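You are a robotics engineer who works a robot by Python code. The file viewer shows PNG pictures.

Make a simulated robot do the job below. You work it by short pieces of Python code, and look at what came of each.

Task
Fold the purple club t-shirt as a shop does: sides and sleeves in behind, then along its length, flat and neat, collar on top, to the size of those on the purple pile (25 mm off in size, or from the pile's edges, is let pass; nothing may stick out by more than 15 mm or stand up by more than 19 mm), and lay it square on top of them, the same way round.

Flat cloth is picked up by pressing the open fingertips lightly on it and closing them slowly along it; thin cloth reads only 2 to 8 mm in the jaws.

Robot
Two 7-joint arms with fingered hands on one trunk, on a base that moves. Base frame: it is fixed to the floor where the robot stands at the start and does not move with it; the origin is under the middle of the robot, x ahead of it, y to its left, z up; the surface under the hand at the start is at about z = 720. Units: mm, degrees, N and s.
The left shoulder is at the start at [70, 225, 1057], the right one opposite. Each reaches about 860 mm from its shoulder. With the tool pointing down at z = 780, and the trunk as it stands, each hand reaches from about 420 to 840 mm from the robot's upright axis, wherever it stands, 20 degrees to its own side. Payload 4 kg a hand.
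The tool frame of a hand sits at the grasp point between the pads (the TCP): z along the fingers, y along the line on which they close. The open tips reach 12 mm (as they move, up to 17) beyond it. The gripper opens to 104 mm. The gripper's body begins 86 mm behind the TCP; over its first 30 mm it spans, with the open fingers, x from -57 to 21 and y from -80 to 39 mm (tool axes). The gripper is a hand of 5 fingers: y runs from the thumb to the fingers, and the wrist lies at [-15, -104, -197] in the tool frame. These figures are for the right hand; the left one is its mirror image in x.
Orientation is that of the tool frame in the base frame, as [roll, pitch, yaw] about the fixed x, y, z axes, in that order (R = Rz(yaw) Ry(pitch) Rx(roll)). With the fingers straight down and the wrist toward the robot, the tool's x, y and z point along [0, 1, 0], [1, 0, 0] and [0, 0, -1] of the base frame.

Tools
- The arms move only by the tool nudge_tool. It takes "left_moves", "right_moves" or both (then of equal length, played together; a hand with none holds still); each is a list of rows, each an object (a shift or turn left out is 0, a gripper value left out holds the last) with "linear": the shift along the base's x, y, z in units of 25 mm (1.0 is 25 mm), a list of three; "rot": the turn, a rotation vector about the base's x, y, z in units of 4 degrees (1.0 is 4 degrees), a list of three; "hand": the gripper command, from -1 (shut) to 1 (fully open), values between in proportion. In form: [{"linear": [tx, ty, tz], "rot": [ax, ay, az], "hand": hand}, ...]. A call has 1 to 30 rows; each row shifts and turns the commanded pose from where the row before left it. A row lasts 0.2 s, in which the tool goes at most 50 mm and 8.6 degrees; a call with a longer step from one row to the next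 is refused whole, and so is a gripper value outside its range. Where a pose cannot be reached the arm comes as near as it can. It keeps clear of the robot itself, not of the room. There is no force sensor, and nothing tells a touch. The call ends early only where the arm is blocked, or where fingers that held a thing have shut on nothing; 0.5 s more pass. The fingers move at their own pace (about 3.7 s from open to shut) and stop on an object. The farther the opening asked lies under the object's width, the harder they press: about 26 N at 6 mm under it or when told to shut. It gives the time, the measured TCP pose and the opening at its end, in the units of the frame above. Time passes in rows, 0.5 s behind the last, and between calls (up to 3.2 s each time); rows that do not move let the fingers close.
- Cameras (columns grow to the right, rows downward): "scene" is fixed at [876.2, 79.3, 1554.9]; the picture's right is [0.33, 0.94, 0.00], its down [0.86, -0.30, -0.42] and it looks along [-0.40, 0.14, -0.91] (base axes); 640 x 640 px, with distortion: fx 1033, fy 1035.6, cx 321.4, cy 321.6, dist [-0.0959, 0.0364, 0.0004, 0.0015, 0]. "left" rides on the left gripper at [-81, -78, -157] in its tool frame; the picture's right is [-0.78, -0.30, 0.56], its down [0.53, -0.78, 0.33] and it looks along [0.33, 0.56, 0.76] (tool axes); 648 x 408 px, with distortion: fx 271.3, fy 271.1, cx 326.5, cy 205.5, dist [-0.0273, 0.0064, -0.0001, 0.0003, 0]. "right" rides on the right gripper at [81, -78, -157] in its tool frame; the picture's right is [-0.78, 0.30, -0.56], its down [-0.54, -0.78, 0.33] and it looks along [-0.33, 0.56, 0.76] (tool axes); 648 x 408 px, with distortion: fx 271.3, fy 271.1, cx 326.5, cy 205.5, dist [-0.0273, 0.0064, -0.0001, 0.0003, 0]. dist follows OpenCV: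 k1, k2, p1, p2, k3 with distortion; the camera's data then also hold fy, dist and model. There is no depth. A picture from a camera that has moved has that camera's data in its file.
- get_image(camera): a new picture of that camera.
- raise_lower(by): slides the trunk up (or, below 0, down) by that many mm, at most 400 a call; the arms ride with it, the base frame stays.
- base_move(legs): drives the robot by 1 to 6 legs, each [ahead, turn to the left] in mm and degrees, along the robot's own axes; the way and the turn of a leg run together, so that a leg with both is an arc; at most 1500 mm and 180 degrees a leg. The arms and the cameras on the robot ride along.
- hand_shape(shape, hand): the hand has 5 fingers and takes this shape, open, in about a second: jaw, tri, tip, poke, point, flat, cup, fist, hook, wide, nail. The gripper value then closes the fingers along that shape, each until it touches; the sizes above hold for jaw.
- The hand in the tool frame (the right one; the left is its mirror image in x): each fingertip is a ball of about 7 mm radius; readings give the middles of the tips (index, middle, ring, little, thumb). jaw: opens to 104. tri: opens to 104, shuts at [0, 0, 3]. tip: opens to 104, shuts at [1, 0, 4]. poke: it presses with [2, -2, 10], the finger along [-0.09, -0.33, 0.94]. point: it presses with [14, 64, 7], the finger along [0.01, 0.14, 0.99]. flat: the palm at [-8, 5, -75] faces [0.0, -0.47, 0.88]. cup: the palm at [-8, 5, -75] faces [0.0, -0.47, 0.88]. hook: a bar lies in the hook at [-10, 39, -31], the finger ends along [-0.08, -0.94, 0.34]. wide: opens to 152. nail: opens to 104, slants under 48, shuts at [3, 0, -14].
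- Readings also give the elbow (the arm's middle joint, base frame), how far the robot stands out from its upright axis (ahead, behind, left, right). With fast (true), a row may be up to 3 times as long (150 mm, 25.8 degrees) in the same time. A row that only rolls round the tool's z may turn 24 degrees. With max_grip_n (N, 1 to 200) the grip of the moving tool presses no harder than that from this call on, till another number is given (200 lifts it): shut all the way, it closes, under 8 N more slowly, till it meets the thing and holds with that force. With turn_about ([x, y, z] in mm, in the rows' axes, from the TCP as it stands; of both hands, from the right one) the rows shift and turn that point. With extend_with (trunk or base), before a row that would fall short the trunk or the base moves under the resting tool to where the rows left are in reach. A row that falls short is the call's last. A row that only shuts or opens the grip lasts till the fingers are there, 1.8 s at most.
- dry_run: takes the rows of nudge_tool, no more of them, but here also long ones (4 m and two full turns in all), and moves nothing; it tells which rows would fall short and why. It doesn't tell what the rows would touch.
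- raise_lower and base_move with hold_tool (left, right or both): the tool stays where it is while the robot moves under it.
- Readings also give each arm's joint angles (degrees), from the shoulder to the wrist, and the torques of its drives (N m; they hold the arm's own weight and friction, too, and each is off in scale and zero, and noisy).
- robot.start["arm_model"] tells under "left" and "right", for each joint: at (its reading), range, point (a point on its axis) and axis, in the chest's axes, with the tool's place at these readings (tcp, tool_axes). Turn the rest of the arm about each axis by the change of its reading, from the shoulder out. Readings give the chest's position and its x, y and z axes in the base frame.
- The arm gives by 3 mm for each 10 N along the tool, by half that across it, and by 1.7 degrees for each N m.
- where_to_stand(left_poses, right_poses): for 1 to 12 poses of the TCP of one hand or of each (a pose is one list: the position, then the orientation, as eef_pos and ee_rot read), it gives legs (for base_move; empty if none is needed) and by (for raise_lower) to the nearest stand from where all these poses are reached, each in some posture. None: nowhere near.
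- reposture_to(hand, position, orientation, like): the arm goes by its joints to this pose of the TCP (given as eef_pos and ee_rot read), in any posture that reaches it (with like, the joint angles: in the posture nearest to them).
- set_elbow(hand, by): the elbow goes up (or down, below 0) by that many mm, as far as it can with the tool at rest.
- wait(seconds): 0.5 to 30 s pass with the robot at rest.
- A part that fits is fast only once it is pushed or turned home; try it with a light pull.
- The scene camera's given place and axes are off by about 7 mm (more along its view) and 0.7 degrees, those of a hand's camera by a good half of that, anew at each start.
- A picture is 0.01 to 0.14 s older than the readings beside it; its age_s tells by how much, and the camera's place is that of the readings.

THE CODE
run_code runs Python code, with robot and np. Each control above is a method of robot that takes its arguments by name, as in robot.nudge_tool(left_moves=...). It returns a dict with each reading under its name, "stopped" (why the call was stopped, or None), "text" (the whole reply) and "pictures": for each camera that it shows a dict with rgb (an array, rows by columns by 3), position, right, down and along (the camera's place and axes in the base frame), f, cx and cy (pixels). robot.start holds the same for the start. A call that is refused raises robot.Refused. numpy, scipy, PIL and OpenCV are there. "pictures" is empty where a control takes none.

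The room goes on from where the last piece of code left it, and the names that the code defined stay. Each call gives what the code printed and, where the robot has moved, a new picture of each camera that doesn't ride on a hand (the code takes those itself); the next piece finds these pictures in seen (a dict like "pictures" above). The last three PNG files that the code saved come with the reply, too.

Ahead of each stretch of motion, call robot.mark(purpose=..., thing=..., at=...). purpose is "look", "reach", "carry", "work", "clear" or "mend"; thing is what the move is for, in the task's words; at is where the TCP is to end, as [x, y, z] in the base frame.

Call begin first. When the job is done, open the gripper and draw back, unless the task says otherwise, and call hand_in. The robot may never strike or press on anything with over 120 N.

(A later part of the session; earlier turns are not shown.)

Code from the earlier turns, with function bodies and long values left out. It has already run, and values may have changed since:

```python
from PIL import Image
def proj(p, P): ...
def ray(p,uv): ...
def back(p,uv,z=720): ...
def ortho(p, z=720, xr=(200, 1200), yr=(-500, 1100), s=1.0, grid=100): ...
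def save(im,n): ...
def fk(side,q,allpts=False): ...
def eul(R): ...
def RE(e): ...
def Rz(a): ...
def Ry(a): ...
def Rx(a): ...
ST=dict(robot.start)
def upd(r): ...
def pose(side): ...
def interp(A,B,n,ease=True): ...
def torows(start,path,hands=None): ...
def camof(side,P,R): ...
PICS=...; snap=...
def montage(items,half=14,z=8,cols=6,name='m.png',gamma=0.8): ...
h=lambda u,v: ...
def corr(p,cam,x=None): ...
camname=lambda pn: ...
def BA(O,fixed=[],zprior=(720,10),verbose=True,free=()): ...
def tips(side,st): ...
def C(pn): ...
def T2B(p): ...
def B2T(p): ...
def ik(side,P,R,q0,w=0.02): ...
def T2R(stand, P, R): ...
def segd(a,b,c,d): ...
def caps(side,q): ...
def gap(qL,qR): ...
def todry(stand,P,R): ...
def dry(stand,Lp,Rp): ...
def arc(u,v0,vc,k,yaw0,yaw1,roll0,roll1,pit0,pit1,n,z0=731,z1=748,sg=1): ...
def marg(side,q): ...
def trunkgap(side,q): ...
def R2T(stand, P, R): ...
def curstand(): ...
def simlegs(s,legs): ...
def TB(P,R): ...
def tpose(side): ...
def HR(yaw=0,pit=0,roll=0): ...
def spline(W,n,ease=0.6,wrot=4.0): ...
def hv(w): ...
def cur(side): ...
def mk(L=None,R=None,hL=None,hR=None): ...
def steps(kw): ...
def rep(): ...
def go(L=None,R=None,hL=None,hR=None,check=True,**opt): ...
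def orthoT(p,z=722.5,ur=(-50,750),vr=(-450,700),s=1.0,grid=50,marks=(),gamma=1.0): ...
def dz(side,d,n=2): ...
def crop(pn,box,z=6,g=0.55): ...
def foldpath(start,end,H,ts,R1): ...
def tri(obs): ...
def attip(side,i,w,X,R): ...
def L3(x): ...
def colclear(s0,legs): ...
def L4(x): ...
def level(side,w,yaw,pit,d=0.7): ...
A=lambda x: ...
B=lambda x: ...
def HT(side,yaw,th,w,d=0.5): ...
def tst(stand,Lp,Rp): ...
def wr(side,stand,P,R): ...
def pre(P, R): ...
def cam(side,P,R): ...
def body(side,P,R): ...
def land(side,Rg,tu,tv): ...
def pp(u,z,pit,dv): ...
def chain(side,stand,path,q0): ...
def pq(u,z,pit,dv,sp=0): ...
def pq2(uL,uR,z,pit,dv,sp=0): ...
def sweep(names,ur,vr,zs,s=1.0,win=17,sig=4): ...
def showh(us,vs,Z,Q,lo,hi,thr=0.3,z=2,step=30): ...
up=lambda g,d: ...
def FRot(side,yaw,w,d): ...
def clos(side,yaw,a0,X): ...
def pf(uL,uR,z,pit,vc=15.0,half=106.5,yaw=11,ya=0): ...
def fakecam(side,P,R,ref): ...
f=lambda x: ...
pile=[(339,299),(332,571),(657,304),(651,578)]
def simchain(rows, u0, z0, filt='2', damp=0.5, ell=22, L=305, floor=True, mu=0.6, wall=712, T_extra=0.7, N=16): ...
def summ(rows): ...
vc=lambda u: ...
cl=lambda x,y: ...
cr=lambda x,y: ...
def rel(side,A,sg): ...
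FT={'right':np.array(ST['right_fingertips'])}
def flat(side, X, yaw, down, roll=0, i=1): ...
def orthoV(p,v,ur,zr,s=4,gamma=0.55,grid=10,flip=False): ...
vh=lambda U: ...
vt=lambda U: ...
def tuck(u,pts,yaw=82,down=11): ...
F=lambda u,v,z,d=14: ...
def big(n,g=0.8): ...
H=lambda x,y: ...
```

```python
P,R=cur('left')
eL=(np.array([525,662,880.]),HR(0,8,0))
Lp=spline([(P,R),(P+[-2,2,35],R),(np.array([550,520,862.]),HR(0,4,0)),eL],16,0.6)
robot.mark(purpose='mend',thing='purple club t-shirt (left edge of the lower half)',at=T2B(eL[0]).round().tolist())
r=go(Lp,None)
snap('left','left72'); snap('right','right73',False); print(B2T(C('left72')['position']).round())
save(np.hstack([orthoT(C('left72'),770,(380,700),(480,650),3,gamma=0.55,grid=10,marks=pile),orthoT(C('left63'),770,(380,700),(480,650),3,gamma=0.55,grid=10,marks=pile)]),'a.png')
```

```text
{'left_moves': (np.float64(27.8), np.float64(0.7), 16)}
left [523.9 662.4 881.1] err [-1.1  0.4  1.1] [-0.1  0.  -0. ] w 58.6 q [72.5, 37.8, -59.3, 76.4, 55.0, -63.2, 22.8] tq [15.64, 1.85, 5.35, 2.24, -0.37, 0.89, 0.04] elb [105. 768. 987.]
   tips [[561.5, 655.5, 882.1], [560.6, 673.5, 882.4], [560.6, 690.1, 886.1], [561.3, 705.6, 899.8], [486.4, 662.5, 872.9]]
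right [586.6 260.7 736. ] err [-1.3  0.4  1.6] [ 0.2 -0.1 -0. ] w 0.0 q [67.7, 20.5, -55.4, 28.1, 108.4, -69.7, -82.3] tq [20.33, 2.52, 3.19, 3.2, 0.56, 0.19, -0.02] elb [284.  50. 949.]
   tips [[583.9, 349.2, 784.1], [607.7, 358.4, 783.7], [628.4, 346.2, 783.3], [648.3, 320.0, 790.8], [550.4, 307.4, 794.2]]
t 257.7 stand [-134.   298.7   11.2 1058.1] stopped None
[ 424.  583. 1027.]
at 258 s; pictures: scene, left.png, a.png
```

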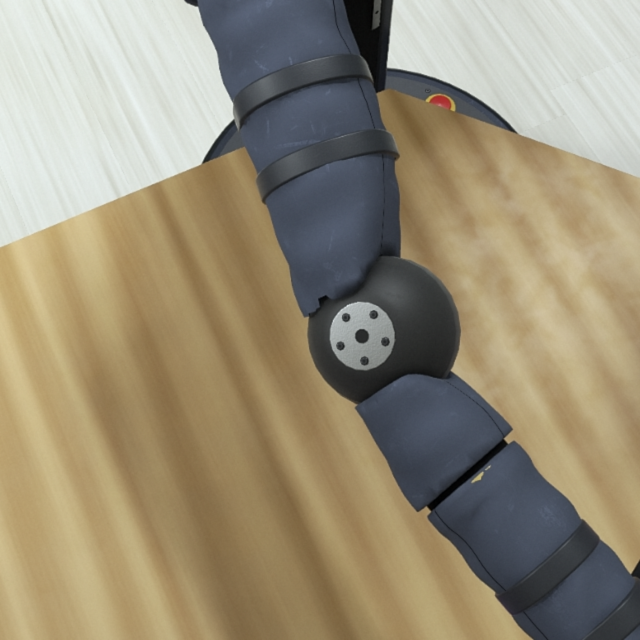

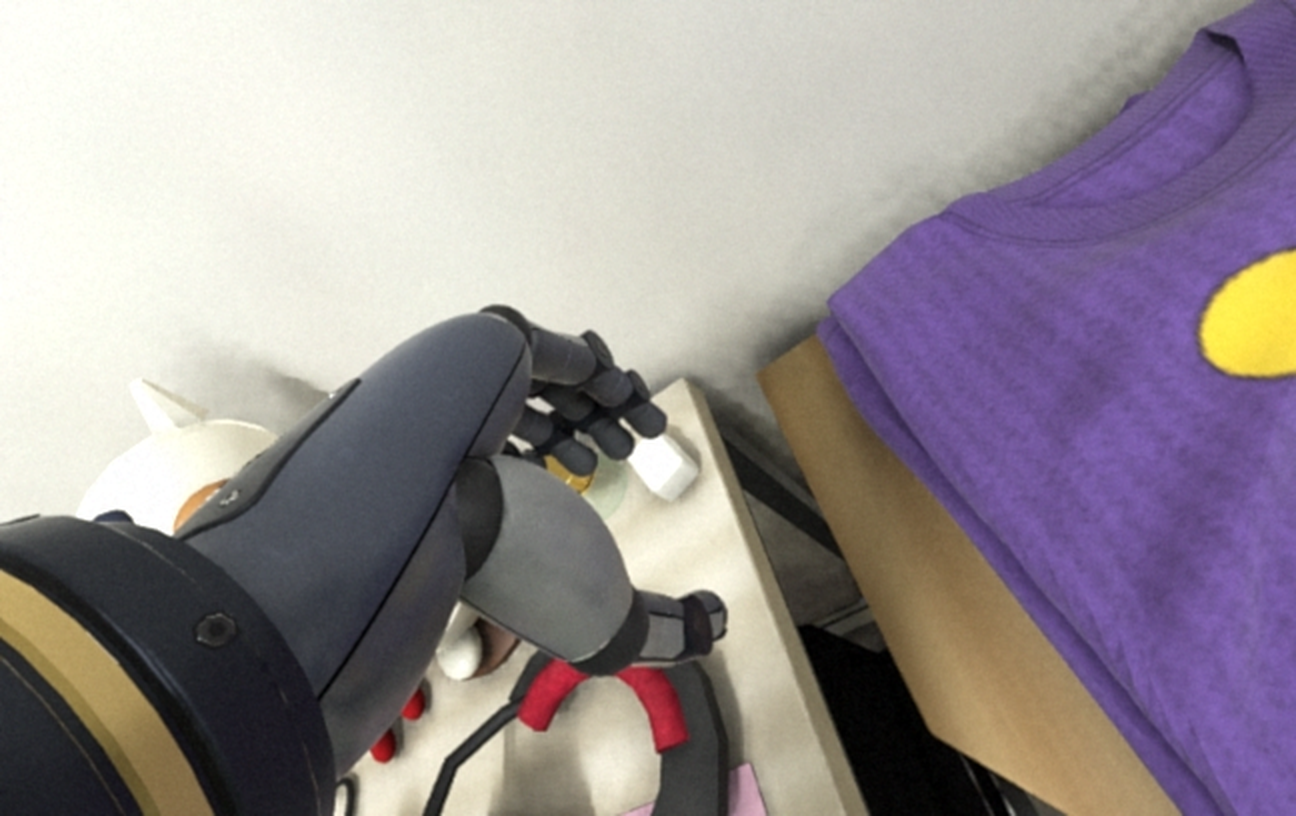

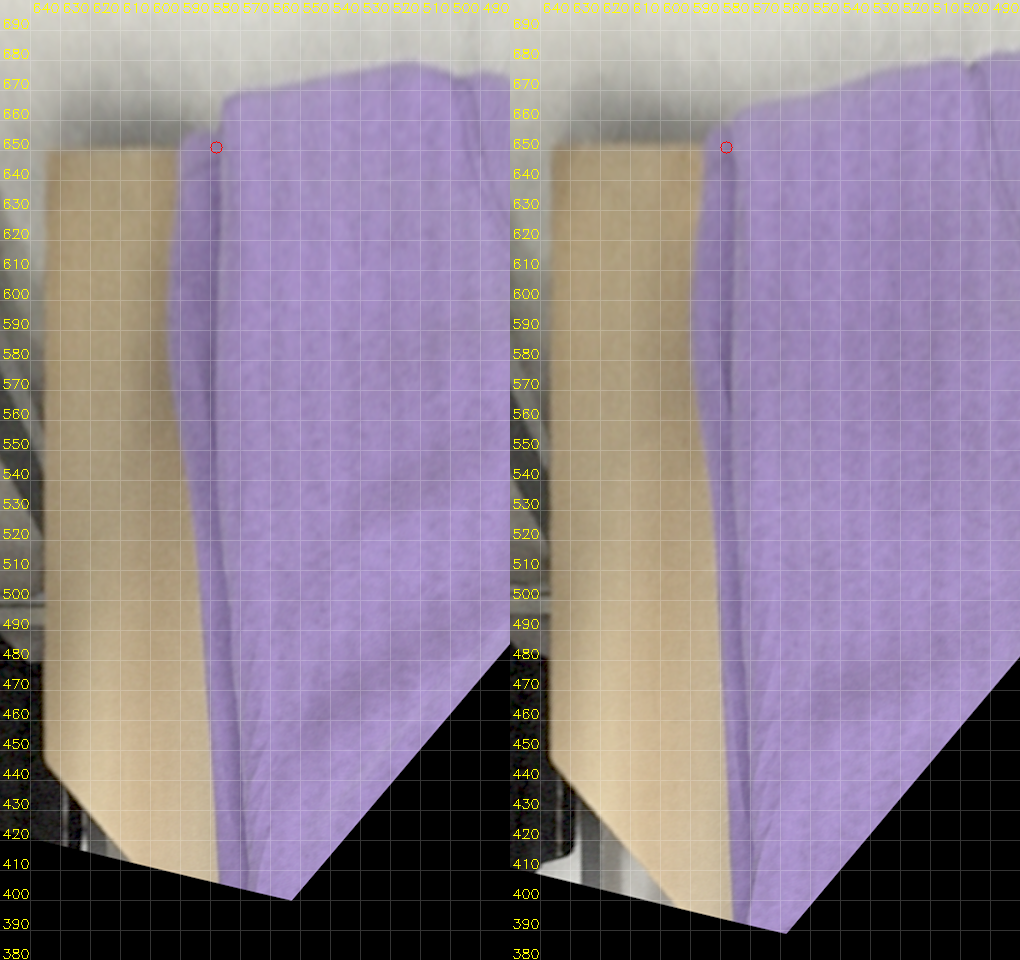

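```python
save(np.hstack([orthoT(C('left72'),778,(440,700),(660,900),2.5,gamma=1.3,grid=20),orthoT(C('left58'),778,(440,700),(660,900),2.5,gamma=1.3,grid=20)]),'a.png')
st=curstand()
for yaw,d in[(84,14),(78,18),(70,20)]:
    p=flat('right',[585,440,768],yaw,d); print(yaw,d,wr('right',st,*p)[0],(p[0]+FT['right']@p[1].T).round().tolist())
for yaw,d in[(-58,18),(-62,20)]:
  for v in(600,548):
    p=flat('left',[605,v,770],yaw,d); print(yaw,d,wr('left',st,*p)[0],(p[0]+FT['left']@p[1].T).round().tolist())
    for nm,x in[('wrist',[15,-104,-197]),('cam',[-81,-78,-157]),('c1',[61,-52,-129]),('c2',[61,20,-75]),('c3',[61,-20,-60])]: print('   ',nm,(p[0]+p[1]@np.array(x,float)).round())
```

```text
84 14 618.0 [[562.0, 433.0, 773.0], [585.0, 440.0, 768.0], [607.0, 429.0, 773.0], [627.0, 404.0, 781.0], [529.0, 391.0, 785.0]]
78 18 594.0 [[561.0, 436.0, 773.0], [585.0, 440.0, 768.0], [606.0, 428.0, 774.0], [623.0, 401.0, 783.0], [524.0, 399.0, 788.0]]
70 20 566.0 [[561.0, 439.0, 774.0], [585.0, 440.0, 768.0], [604.0, 425.0, 774.0], [617.0, 396.0, 784.0], [519.0, 408.0, 790.0]]
-58 18 668.0 [[581.0, 596.0, 775.0], [605.0, 600.0, 770.0], [621.0, 619.0, 776.0], [627.0, 650.0, 785.0], [534.0, 618.0, 790.0]]
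    wrist [484. 803. 911.]
    cam [420. 725. 876.]
    c1 [556. 774. 853.]
    c2 [599. 706. 813.]
    c3 [579. 737. 791.]
-58 18 649.0 [[581.0, 544.0, 775.0], [605.0, 548.0, 770.0], [621.0, 567.0, 776.0], [627.0, 598.0, 785.0], [534.0, 566.0, 790.0]]
    wrist [484. 751. 911.]
    cam [420. 673. 876.]
    c1 [556. 722. 853.]
    c2 [599. 654. 813.]
    c3 [579. 685. 791.]
-62 20 683.0 [[581.0, 597.0, 776.0], [605.0, 600.0, 770.0], [622.0, 618.0, 776.0], [631.0, 648.0, 786.0], [536.0, 622.0, 792.0]]
    wrist [501. 807. 919.]
    cam [431. 734. 883.]
    c1 [570. 774. 859.]
    c2 [607. 705. 816.]
    c3 [589. 738. 795.]
-62 20 664.0 [[581.0, 545.0, 776.0], [605.0, 548.0, 770.0], [622.0, 566.0, 776.0], [631.0, 596.0, 786.0], [536.0, 570.0, 792.0]]
    wrist [501. 755. 919.]
    cam [431. 682. 883.]
    c1 [570. 722. 859.]
    c2 [607. 653. 816.]
    c3 [589. 686. 795.]
at 258 s; pictures: a.png
```

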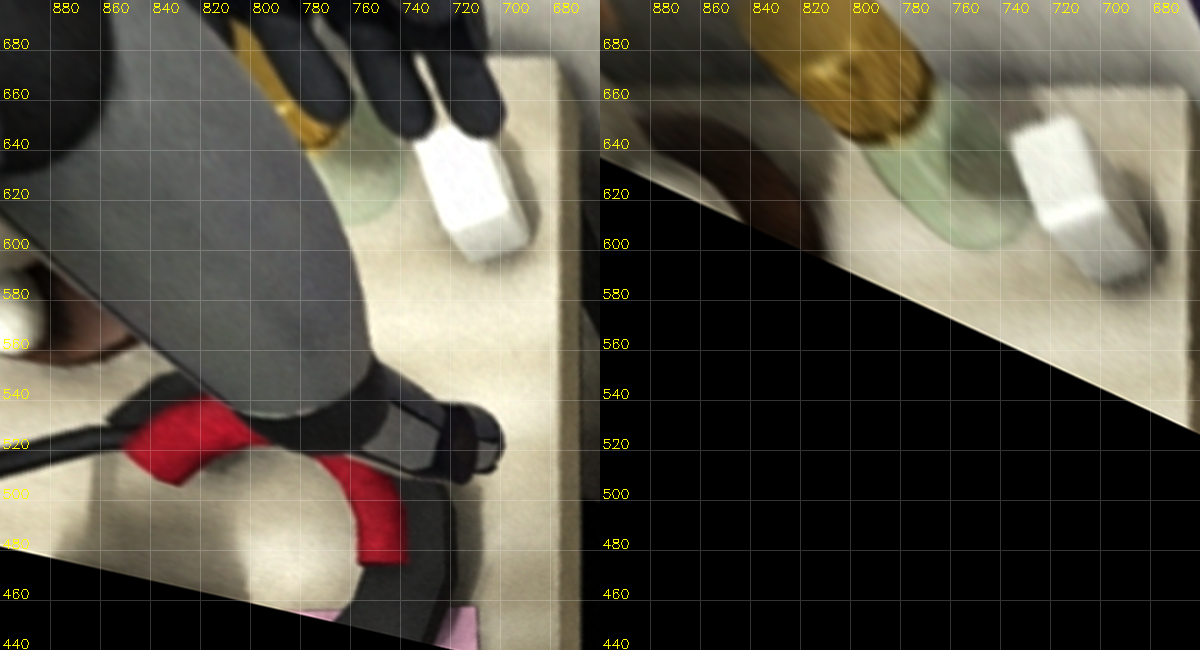

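```python
robot.mark(purpose='mend',thing='purple club t-shirt (left flap of the lower half)',at=T2B(flat('left',[607,606,785],-45,16)[0]).round().tolist())
r=upd(robot.hand_shape(shape='flat',hand='left'))
print(ST['left_fingertips'])
for roll in(-8,8):
    p=flat('left',[607,606,785],-45,16,roll); print(roll,wr('left',curstand(),*p)[0],(p[0]+FT['left']@p[1].T).round().tolist())
```

```text
[[-12.6, 94.5, -22.5], [9.6, 103.6, -16.9], [32.8, 95.8, -21.2], [53.5, 72.1, -32.8], [-47.0, 53.3, -44.6]]
-8 626.0 [[585.0, 596.0, 793.0], [607.0, 606.0, 785.0], [617.0, 629.0, 787.0], [616.0, 661.0, 793.0], [535.0, 607.0, 810.0]]
8 610.0 [[584.0, 597.0, 787.0], [607.0, 606.0, 785.0], [618.0, 627.0, 794.0], [617.0, 658.0, 805.0], [532.0, 610.0, 797.0]]
at 259 s; pictures: scene
```

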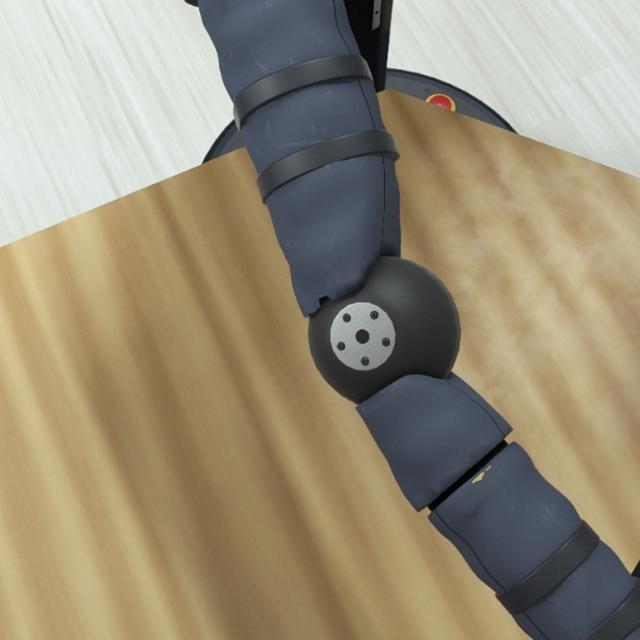

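```python
FL=lambda u,v,z,d=16,yaw=-47,roll=5: flat('left',[u,v,z],yaw,d,roll)
Lp=spline([cur('left'),FL(612,628,850,20,-28),FL(609,612,805),FL(608,604,784)],16,0.6)
Rp=spline([cur('right'),F(607,357,797),flat('right',[592,410,806],80,17),flat('right',[586,438,792],78,18),flat('right',[586,440,765],78,18)],16,0.6)
print([round(wr('left',curstand(),*p)[0]) for p in Lp[::3]])
print([(p[0]+p[1]@np.array([15,-104,-197.])).round().tolist() for p in Lp[::3]])
print([(p[0]+FT['left']@p[1].T)[:,0].max().round() for p in Lp[::3]])
r=go(Lp,Rp)
snap('left','left73'); snap('right','right74')
```

```text
[524, 530, 546, 576, 617, 621]
[[394.0, 680.0, 1058.0], [394.0, 698.0, 1041.0], [401.0, 723.0, 1015.0], [417.0, 755.0, 981.0], [442.0, 786.0, 943.0], [443.0, 780.0, 917.0]]
[np.float64(626.0), np.float64(623.0), np.float64(619.0), np.float64(618.0), np.float64(622.0), np.float64(620.0)]
{'left_moves': (np.float64(12.6), np.float64(4.6), 16), 'right_moves': (np.float64(14.5), np.float64(1.0), 16)}
left [536.  672.9 745.8] err [-1.4 -0.4  0.5] [-0.1  0.3 -0. ] w 0.0 q [66.3, 24.7, -49.1, 32.5, 97.9, -62.0, -73.7] tq [17.03, 2.5, 2.34, 4.18, 0.58, 0.51, 0.15] elb [142. 709. 947.]
   tips [[583.0, 595.3, 788.4], [607.3, 602.8, 787.7], [619.0, 622.9, 793.9], [615.9, 656.8, 800.9], [533.7, 609.1, 800.9]]
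right [554.4 345.  731.9] err [-1.1  0.6  1.6] [ 0.3 -0.1  0.4] w 0.0 q [65.8, 21.8, -65.9, 49.6, 101.9, -54.4, -56.9] tq [19.64, 1.15, 5.49, 3.17, 0.5, 0.54, -0.05] elb [279.  43. 938.]
   tips [[561.0, 437.0, 774.9], [585.6, 443.0, 772.8], [605.3, 428.3, 772.3], [622.4, 401.4, 782.0], [523.8, 398.7, 787.1]]
t 262.8 stand [-134.   298.7   11.2 1058.3] stopped None
at 263 s; pictures: scene, left.png, right.png
```

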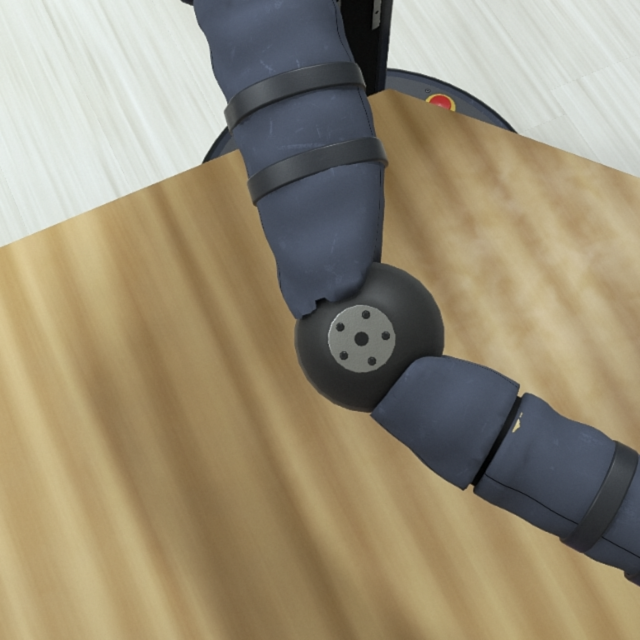

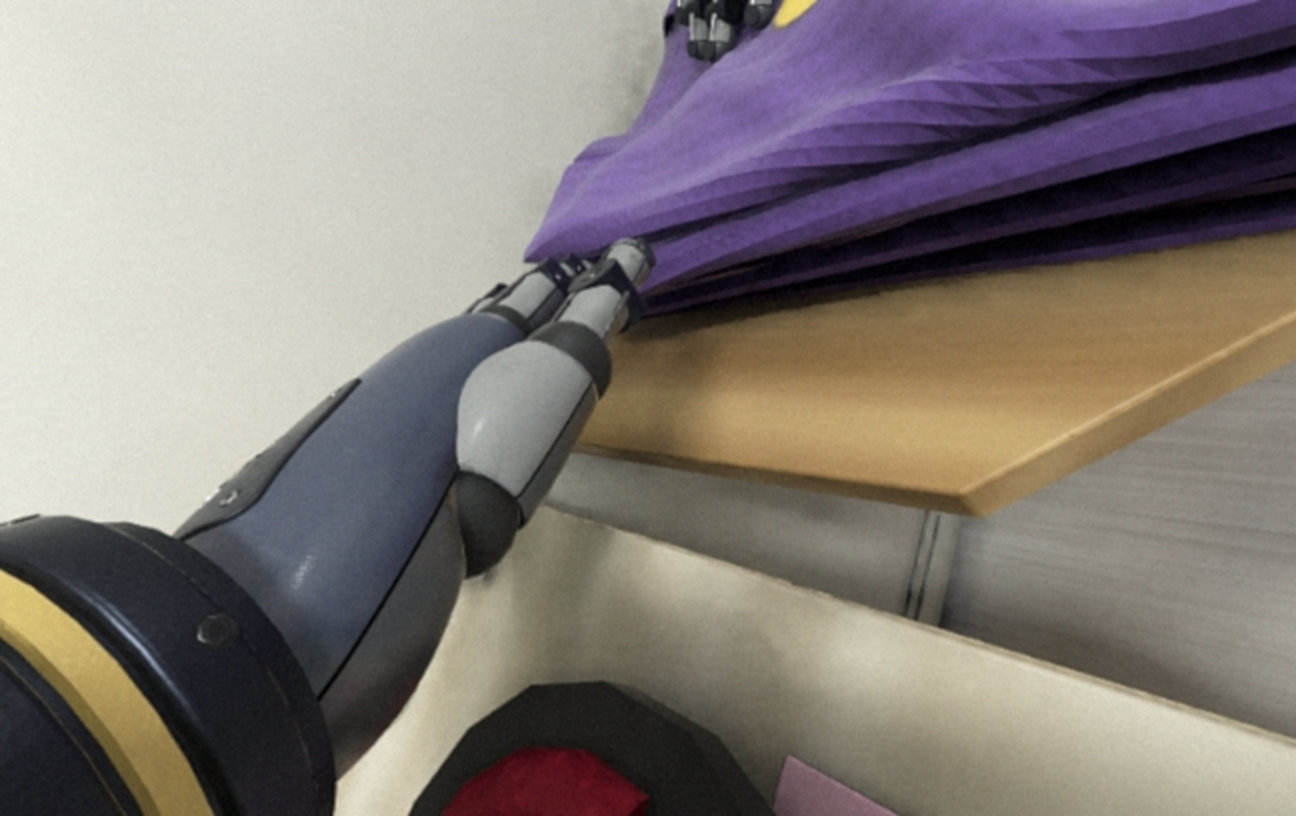

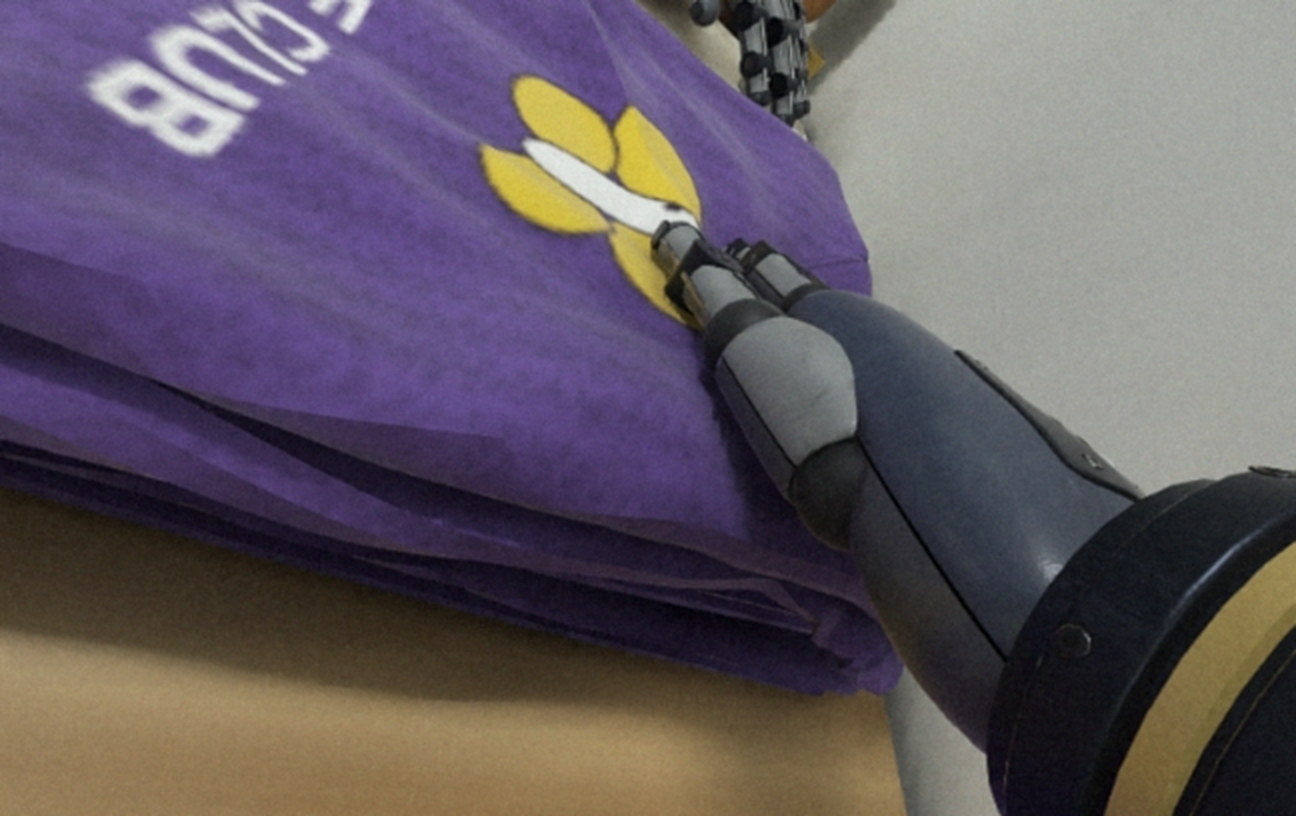

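```python
print(B2T(C('left73')['position']).round(),B2T(C('right74')['position']).round())
save(np.vstack([orthoV(C('left73'),590,(400,700),(710,830),flip=True),orthoV(C('left73'),578,(400,700),(710,830),flip=True)]),'a.png')
save(orthoV(C('right74'),300,(400,700),(710,830)),'b.png')
```

```text
[396. 696. 878.] [455. 254. 872.]
at 263 s; pictures: a.png, b.png
```

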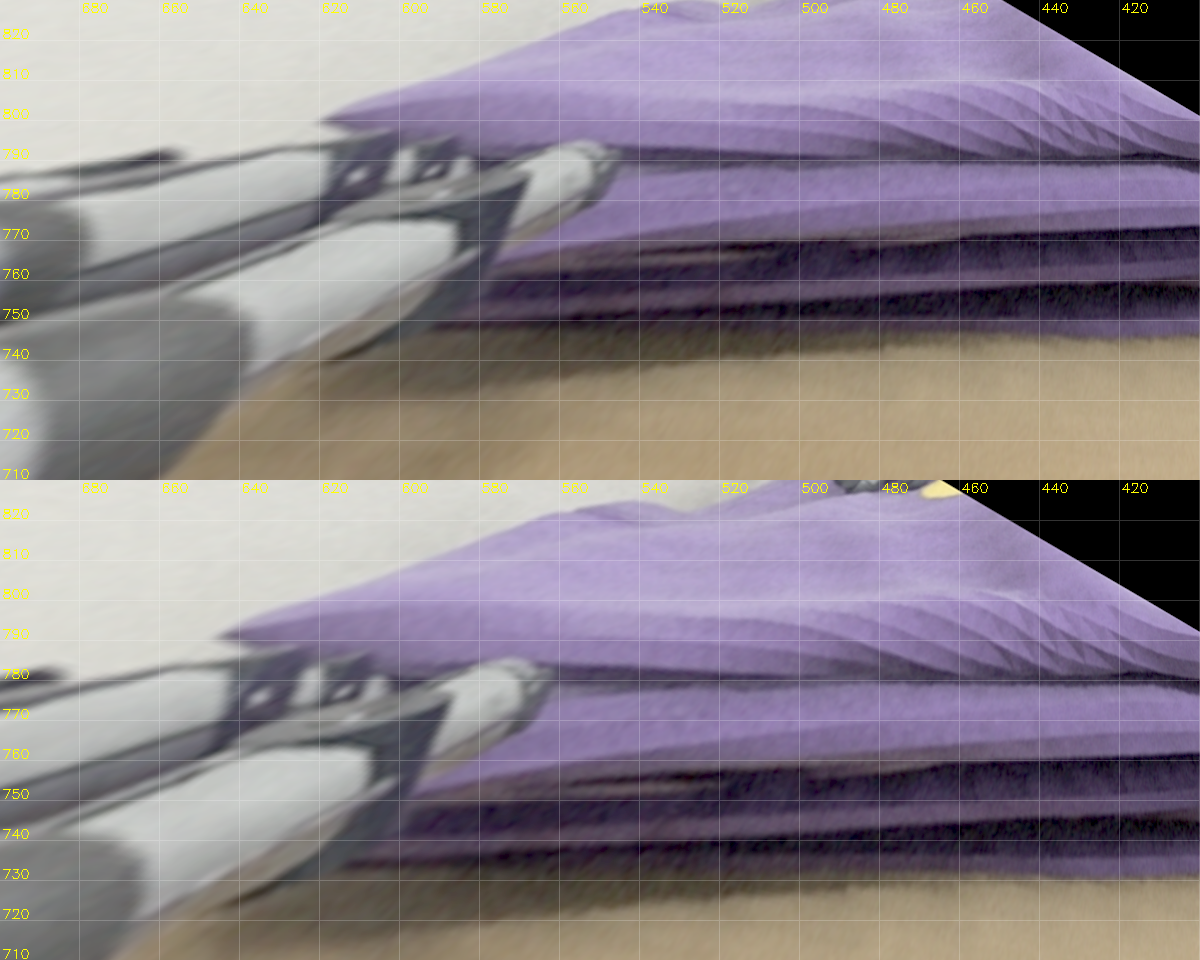

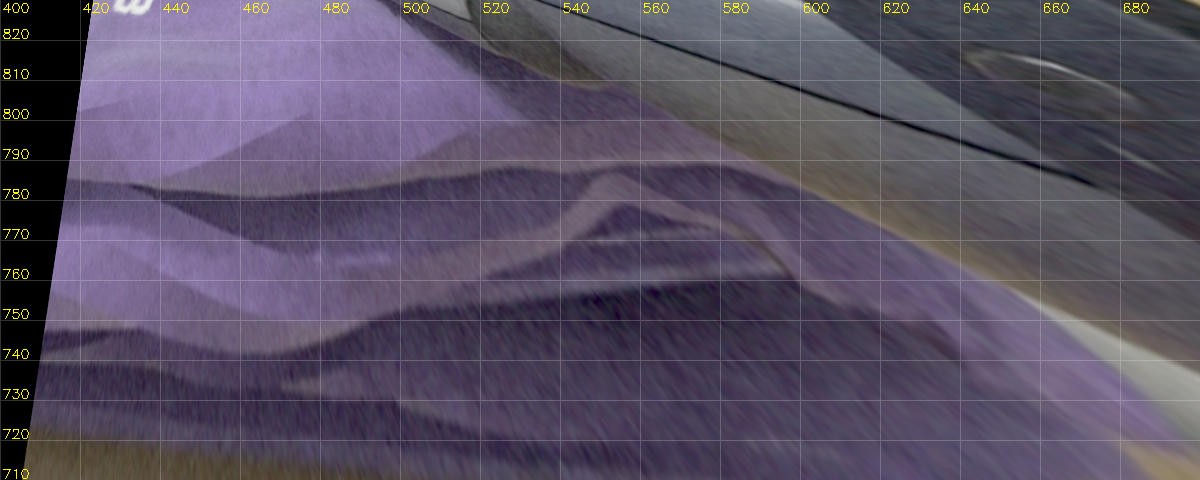

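```python
W_=[FL(608,v,z) for v,z in[(601,777),(598,769),(588,764),(574,761),(559,761)]]
Lp=spline([cur('left')]+W_,15,0.4)
r=go(Lp,None)
snap('left','left74'); snap('right','right75')
save(np.vstack([orthoV(C('left74'),578,(400,700),(710,830),flip=True)]),'a.png')
```

```text
{'left_moves': (np.float64(5.0), np.float64(0.0), 15)}
left [536.4 628.4 724.7] err [-1.   0.2  2.4] [-0.6 -0.1  0.3] w 0.0 q [61.7, 24.0, -49.6, 40.5, 95.1, -56.7, -67.6] tq [14.92, -0.14, 1.63, 3.5, 0.32, -0.17, -0.05] elb [134. 704. 924.]
   tips [[584.7, 551.8, 768.0], [608.3, 560.6, 768.6], [619.3, 579.4, 773.9], [616.0, 613.4, 780.6], [534.0, 565.2, 780.3]]
right [554.  345.  732.3] err [-1.5  0.7  2. ] [ 0.4 -0.2  0.4] w 0.0 q [65.8, 21.9, -65.9, 49.7, 101.9, -54.3, -56.9] tq [19.45, 1.45, 5.0, 3.03, 0.35, 0.5, -0.01] elb [279.  43. 937.]
   tips [[560.5, 437.0, 775.4], [584.3, 441.1, 770.8], [604.9, 428.3, 772.9], [621.9, 401.3, 782.7], [523.3, 398.7, 787.5]]
t 266.3 stand [-134.   298.7   11.2 1058.3] stopped None
at 266 s; pictures: scene, left.png, right.png, a.png
```

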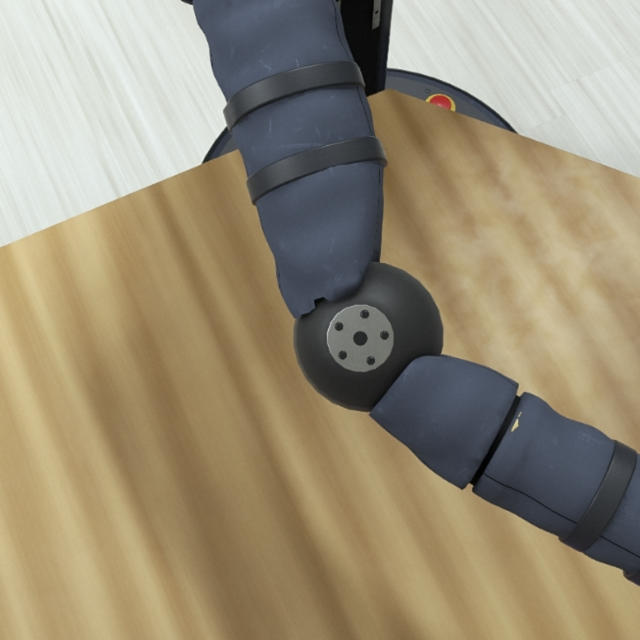

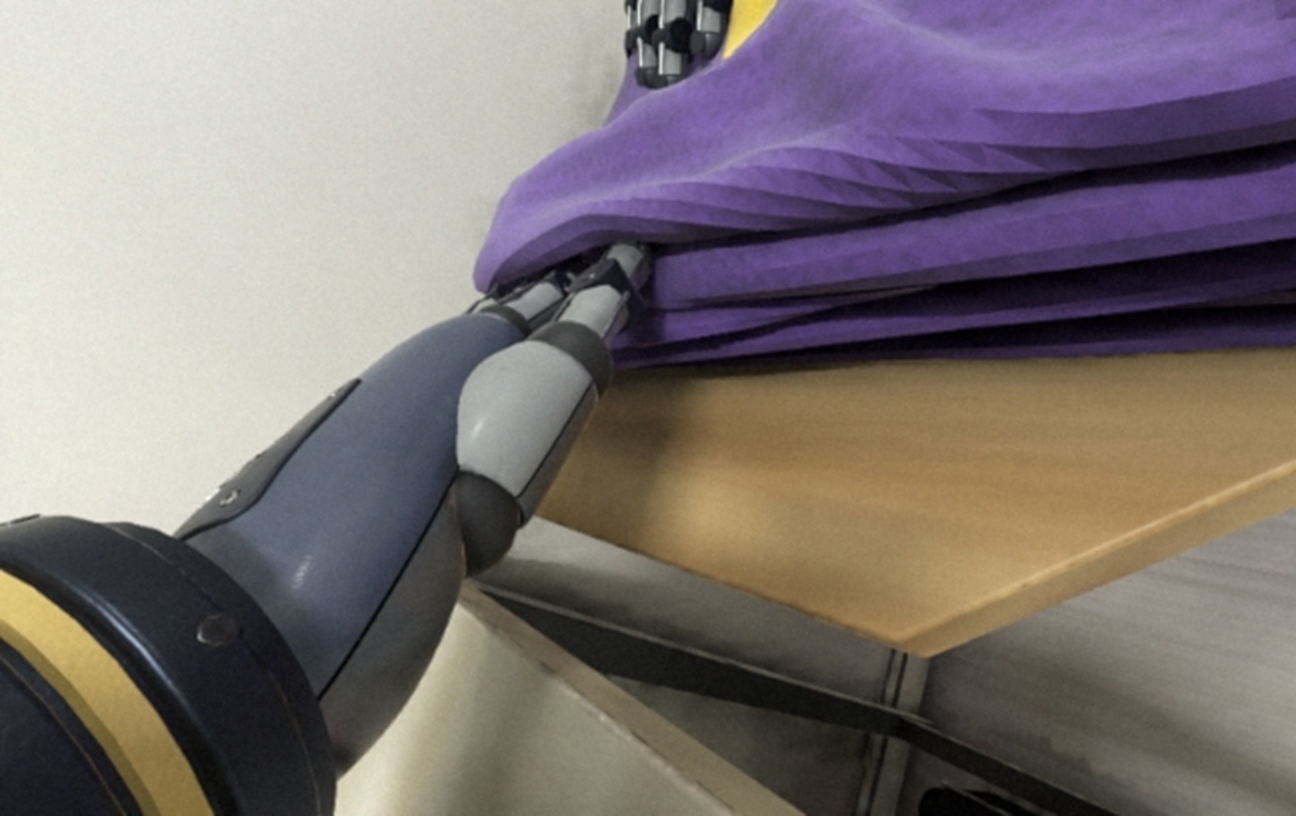

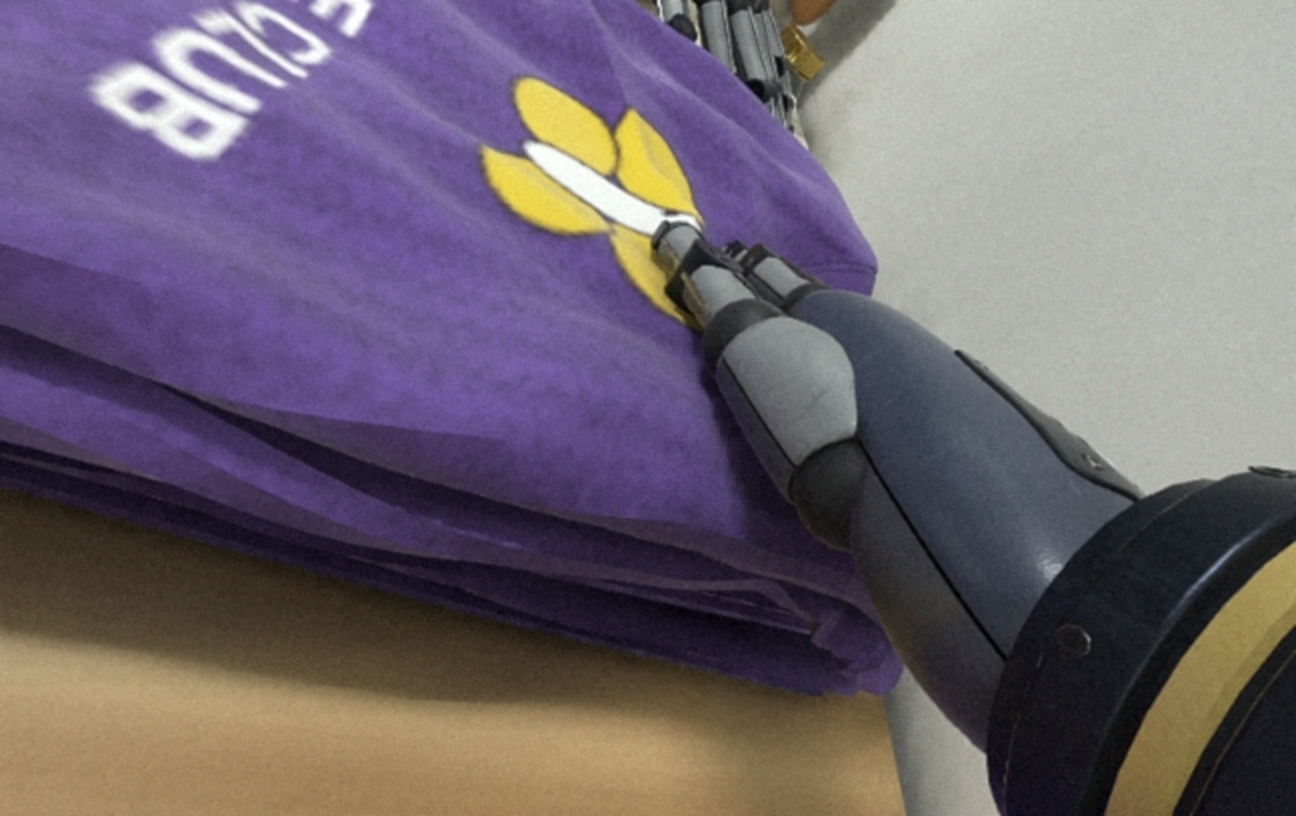

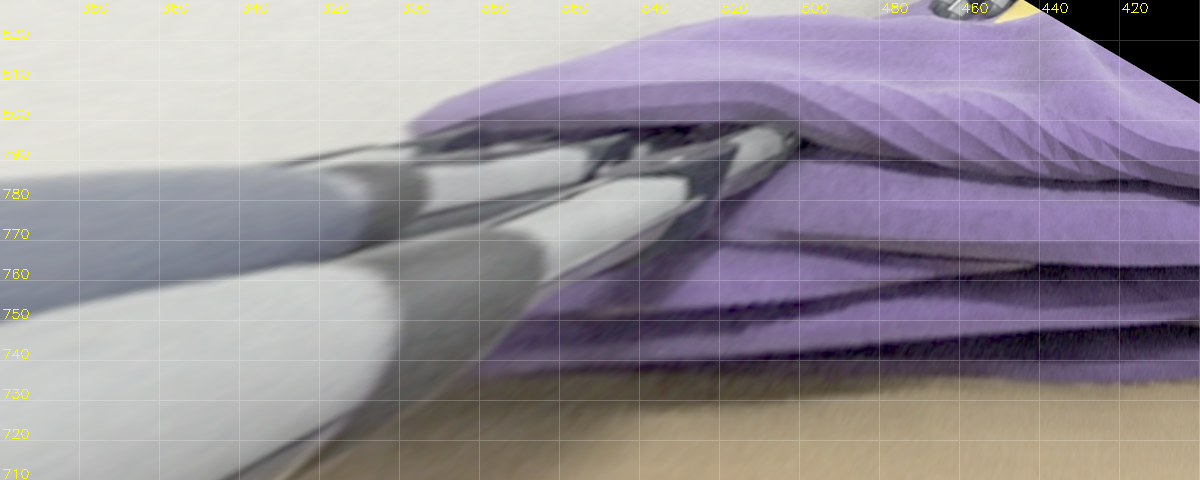

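```python
W_=[FL(608,v,z) for v,z in[(559,773),(568,780),(590,782),(612,790),(612,812)]]
Lp=spline([cur('left')]+W_,13,0.4)
r=go(Lp,None)
snap('left','left75'); snap('right','right76',False)
save(np.vstack([orthoV(C('left75'),578,(400,700),(710,830),flip=True),orthoV(C('left73'),578,(400,700),(710,830),flip=True)]),'a.png')
```

```text
{'left_moves': (np.float64(10.6), np.float64(0.0), 13)}
left [536.  681.2 774.5] err [-1.4 -0.1  1.2] [-0.1  0.3 -0. ] w 0.0 q [68.8, 26.7, -51.1, 34.6, 99.0, -63.7, -71.0] tq [16.65, 1.75, 2.93, 3.24, 0.66, 0.38, 0.07] elb [140. 719. 960.]
   tips [[584.0, 605.1, 817.6], [607.8, 611.0, 815.2], [618.9, 631.2, 822.6], [615.9, 665.1, 829.6], [533.6, 617.4, 829.6]]
right [554.2 344.8 732. ] err [-1.3  0.4  1.7] [ 0.5 -0.1  0.3] w 96.0 q [65.8, 22.1, -65.8, 50.0, 101.9, -54.3, -56.8] tq [19.55, 0.39, 4.6, 2.25, 0.29, 0.29, -0.05] elb [279.  42. 936.]
   tips [[559.7, 435.7, 773.5], [585.6, 440.6, 769.7], [605.2, 427.9, 772.7], [622.2, 400.9, 782.4], [523.6, 398.4, 787.4]]
t 269.6 stand [-134.   298.7   11.2 1057.1] stopped None
at 270 s; pictures: scene, left.png, a.png
```

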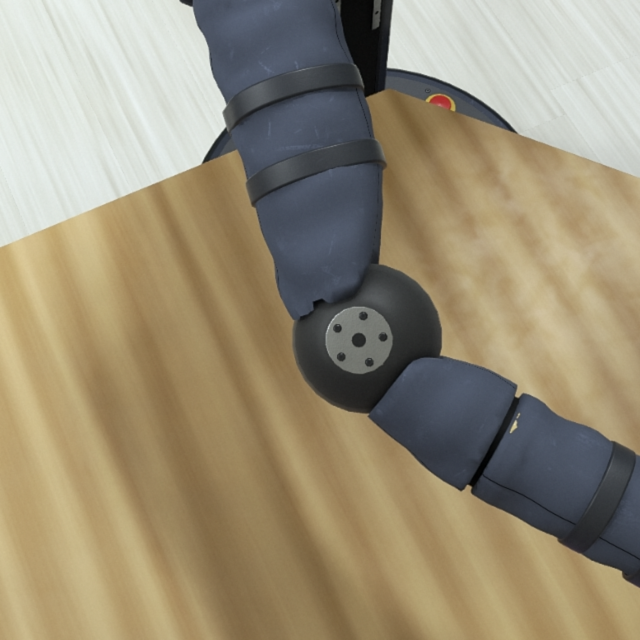

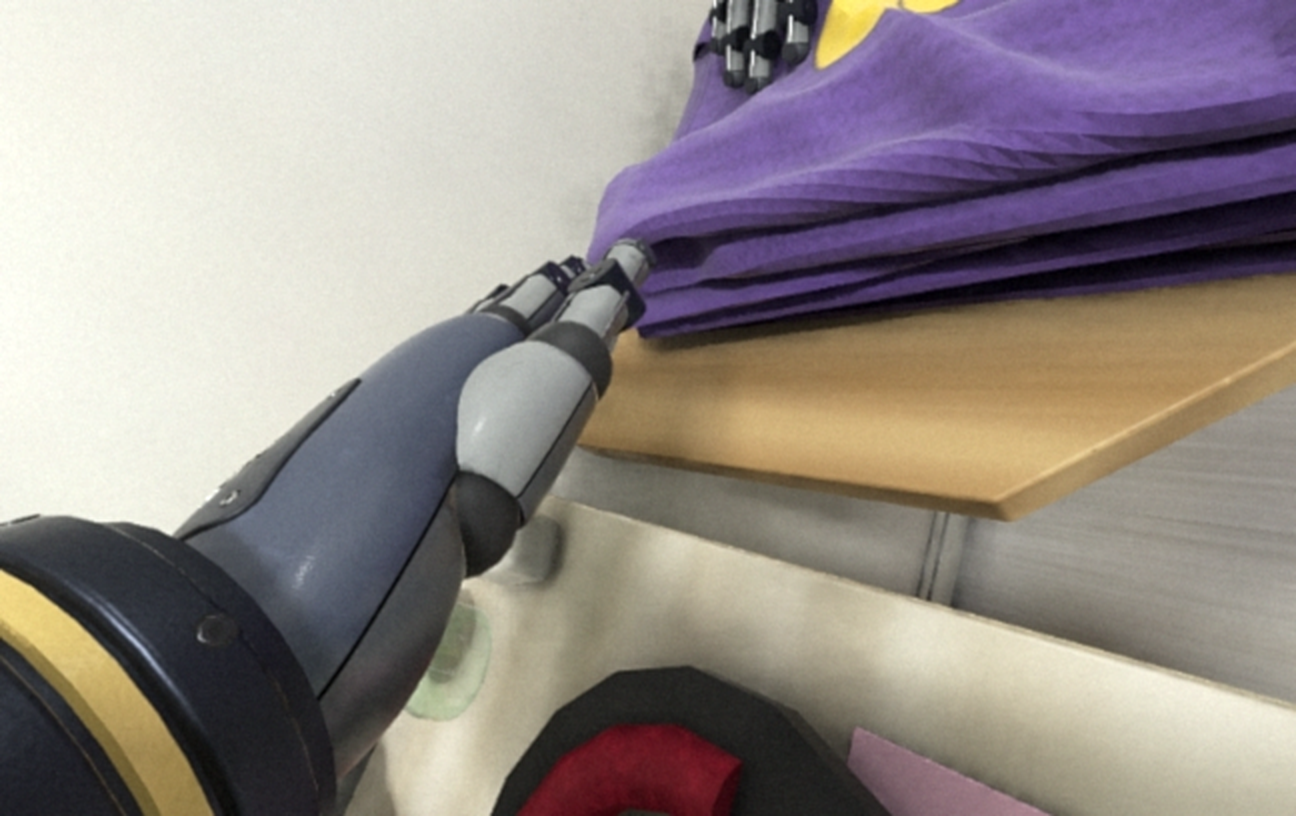

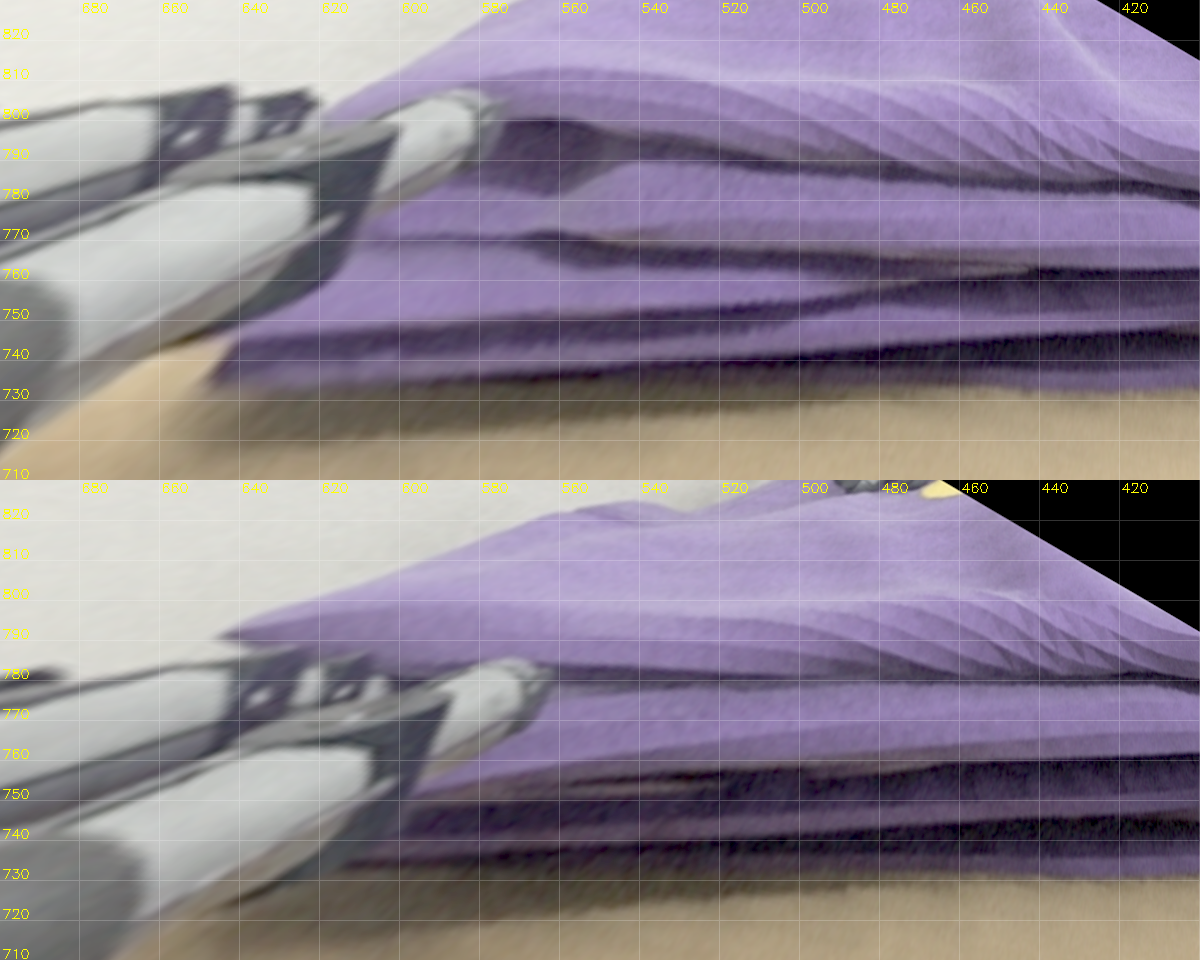

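```python
p1=spline([cur('left'),FL(616,575,822,15),FL(622,530,816,14),FL(624,520,802,14)],8,0.4)
p2=spline([p1[-1],FL(624,520,787,14),FL(624,525,779,14),FL(624,538,776,14)],7,0.2)
r=go(p1+p2,None)
snap('left','left76'); snap('right','right77')
```

```text
{'left_moves': (np.float64(16.8), np.float64(0.4), 15)}
left [553.5 605.4 734.7] err [-0.9 -0.8  0.9] [-0.2 -0.2 -0.2] w 0.0 q [63.5, 20.9, -49.7, 37.8, 95.4, -55.6, -68.1] tq [17.07, 1.98, 2.71, 2.85, 0.35, 0.44, 0.05] elb [146. 689. 929.]
   tips [[599.9, 530.5, 781.3], [624.0, 535.4, 780.6], [634.7, 556.7, 786.8], [631.5, 590.7, 792.8], [549.2, 543.2, 791.3]]
right [554.4 344.8 732.1] err [-1.1  0.4  1.8] [ 0.5 -0.1  0.3] w 96.0 q [65.8, 22.0, -65.9, 49.9, 101.9, -54.3, -56.7] tq [18.96, 1.11, 4.86, 2.52, 0.24, 0.26, 0.0] elb [279.  42. 936.]
   tips [[559.9, 435.7, 773.6], [584.5, 442.0, 771.2], [605.4, 427.8, 772.8], [622.4, 400.9, 782.5], [523.8, 398.4, 787.5]]
t 273.1 stand [-134.   298.7   11.2 1057.1] stopped None
at 273 s; pictures: scene, left.png, right.png
```

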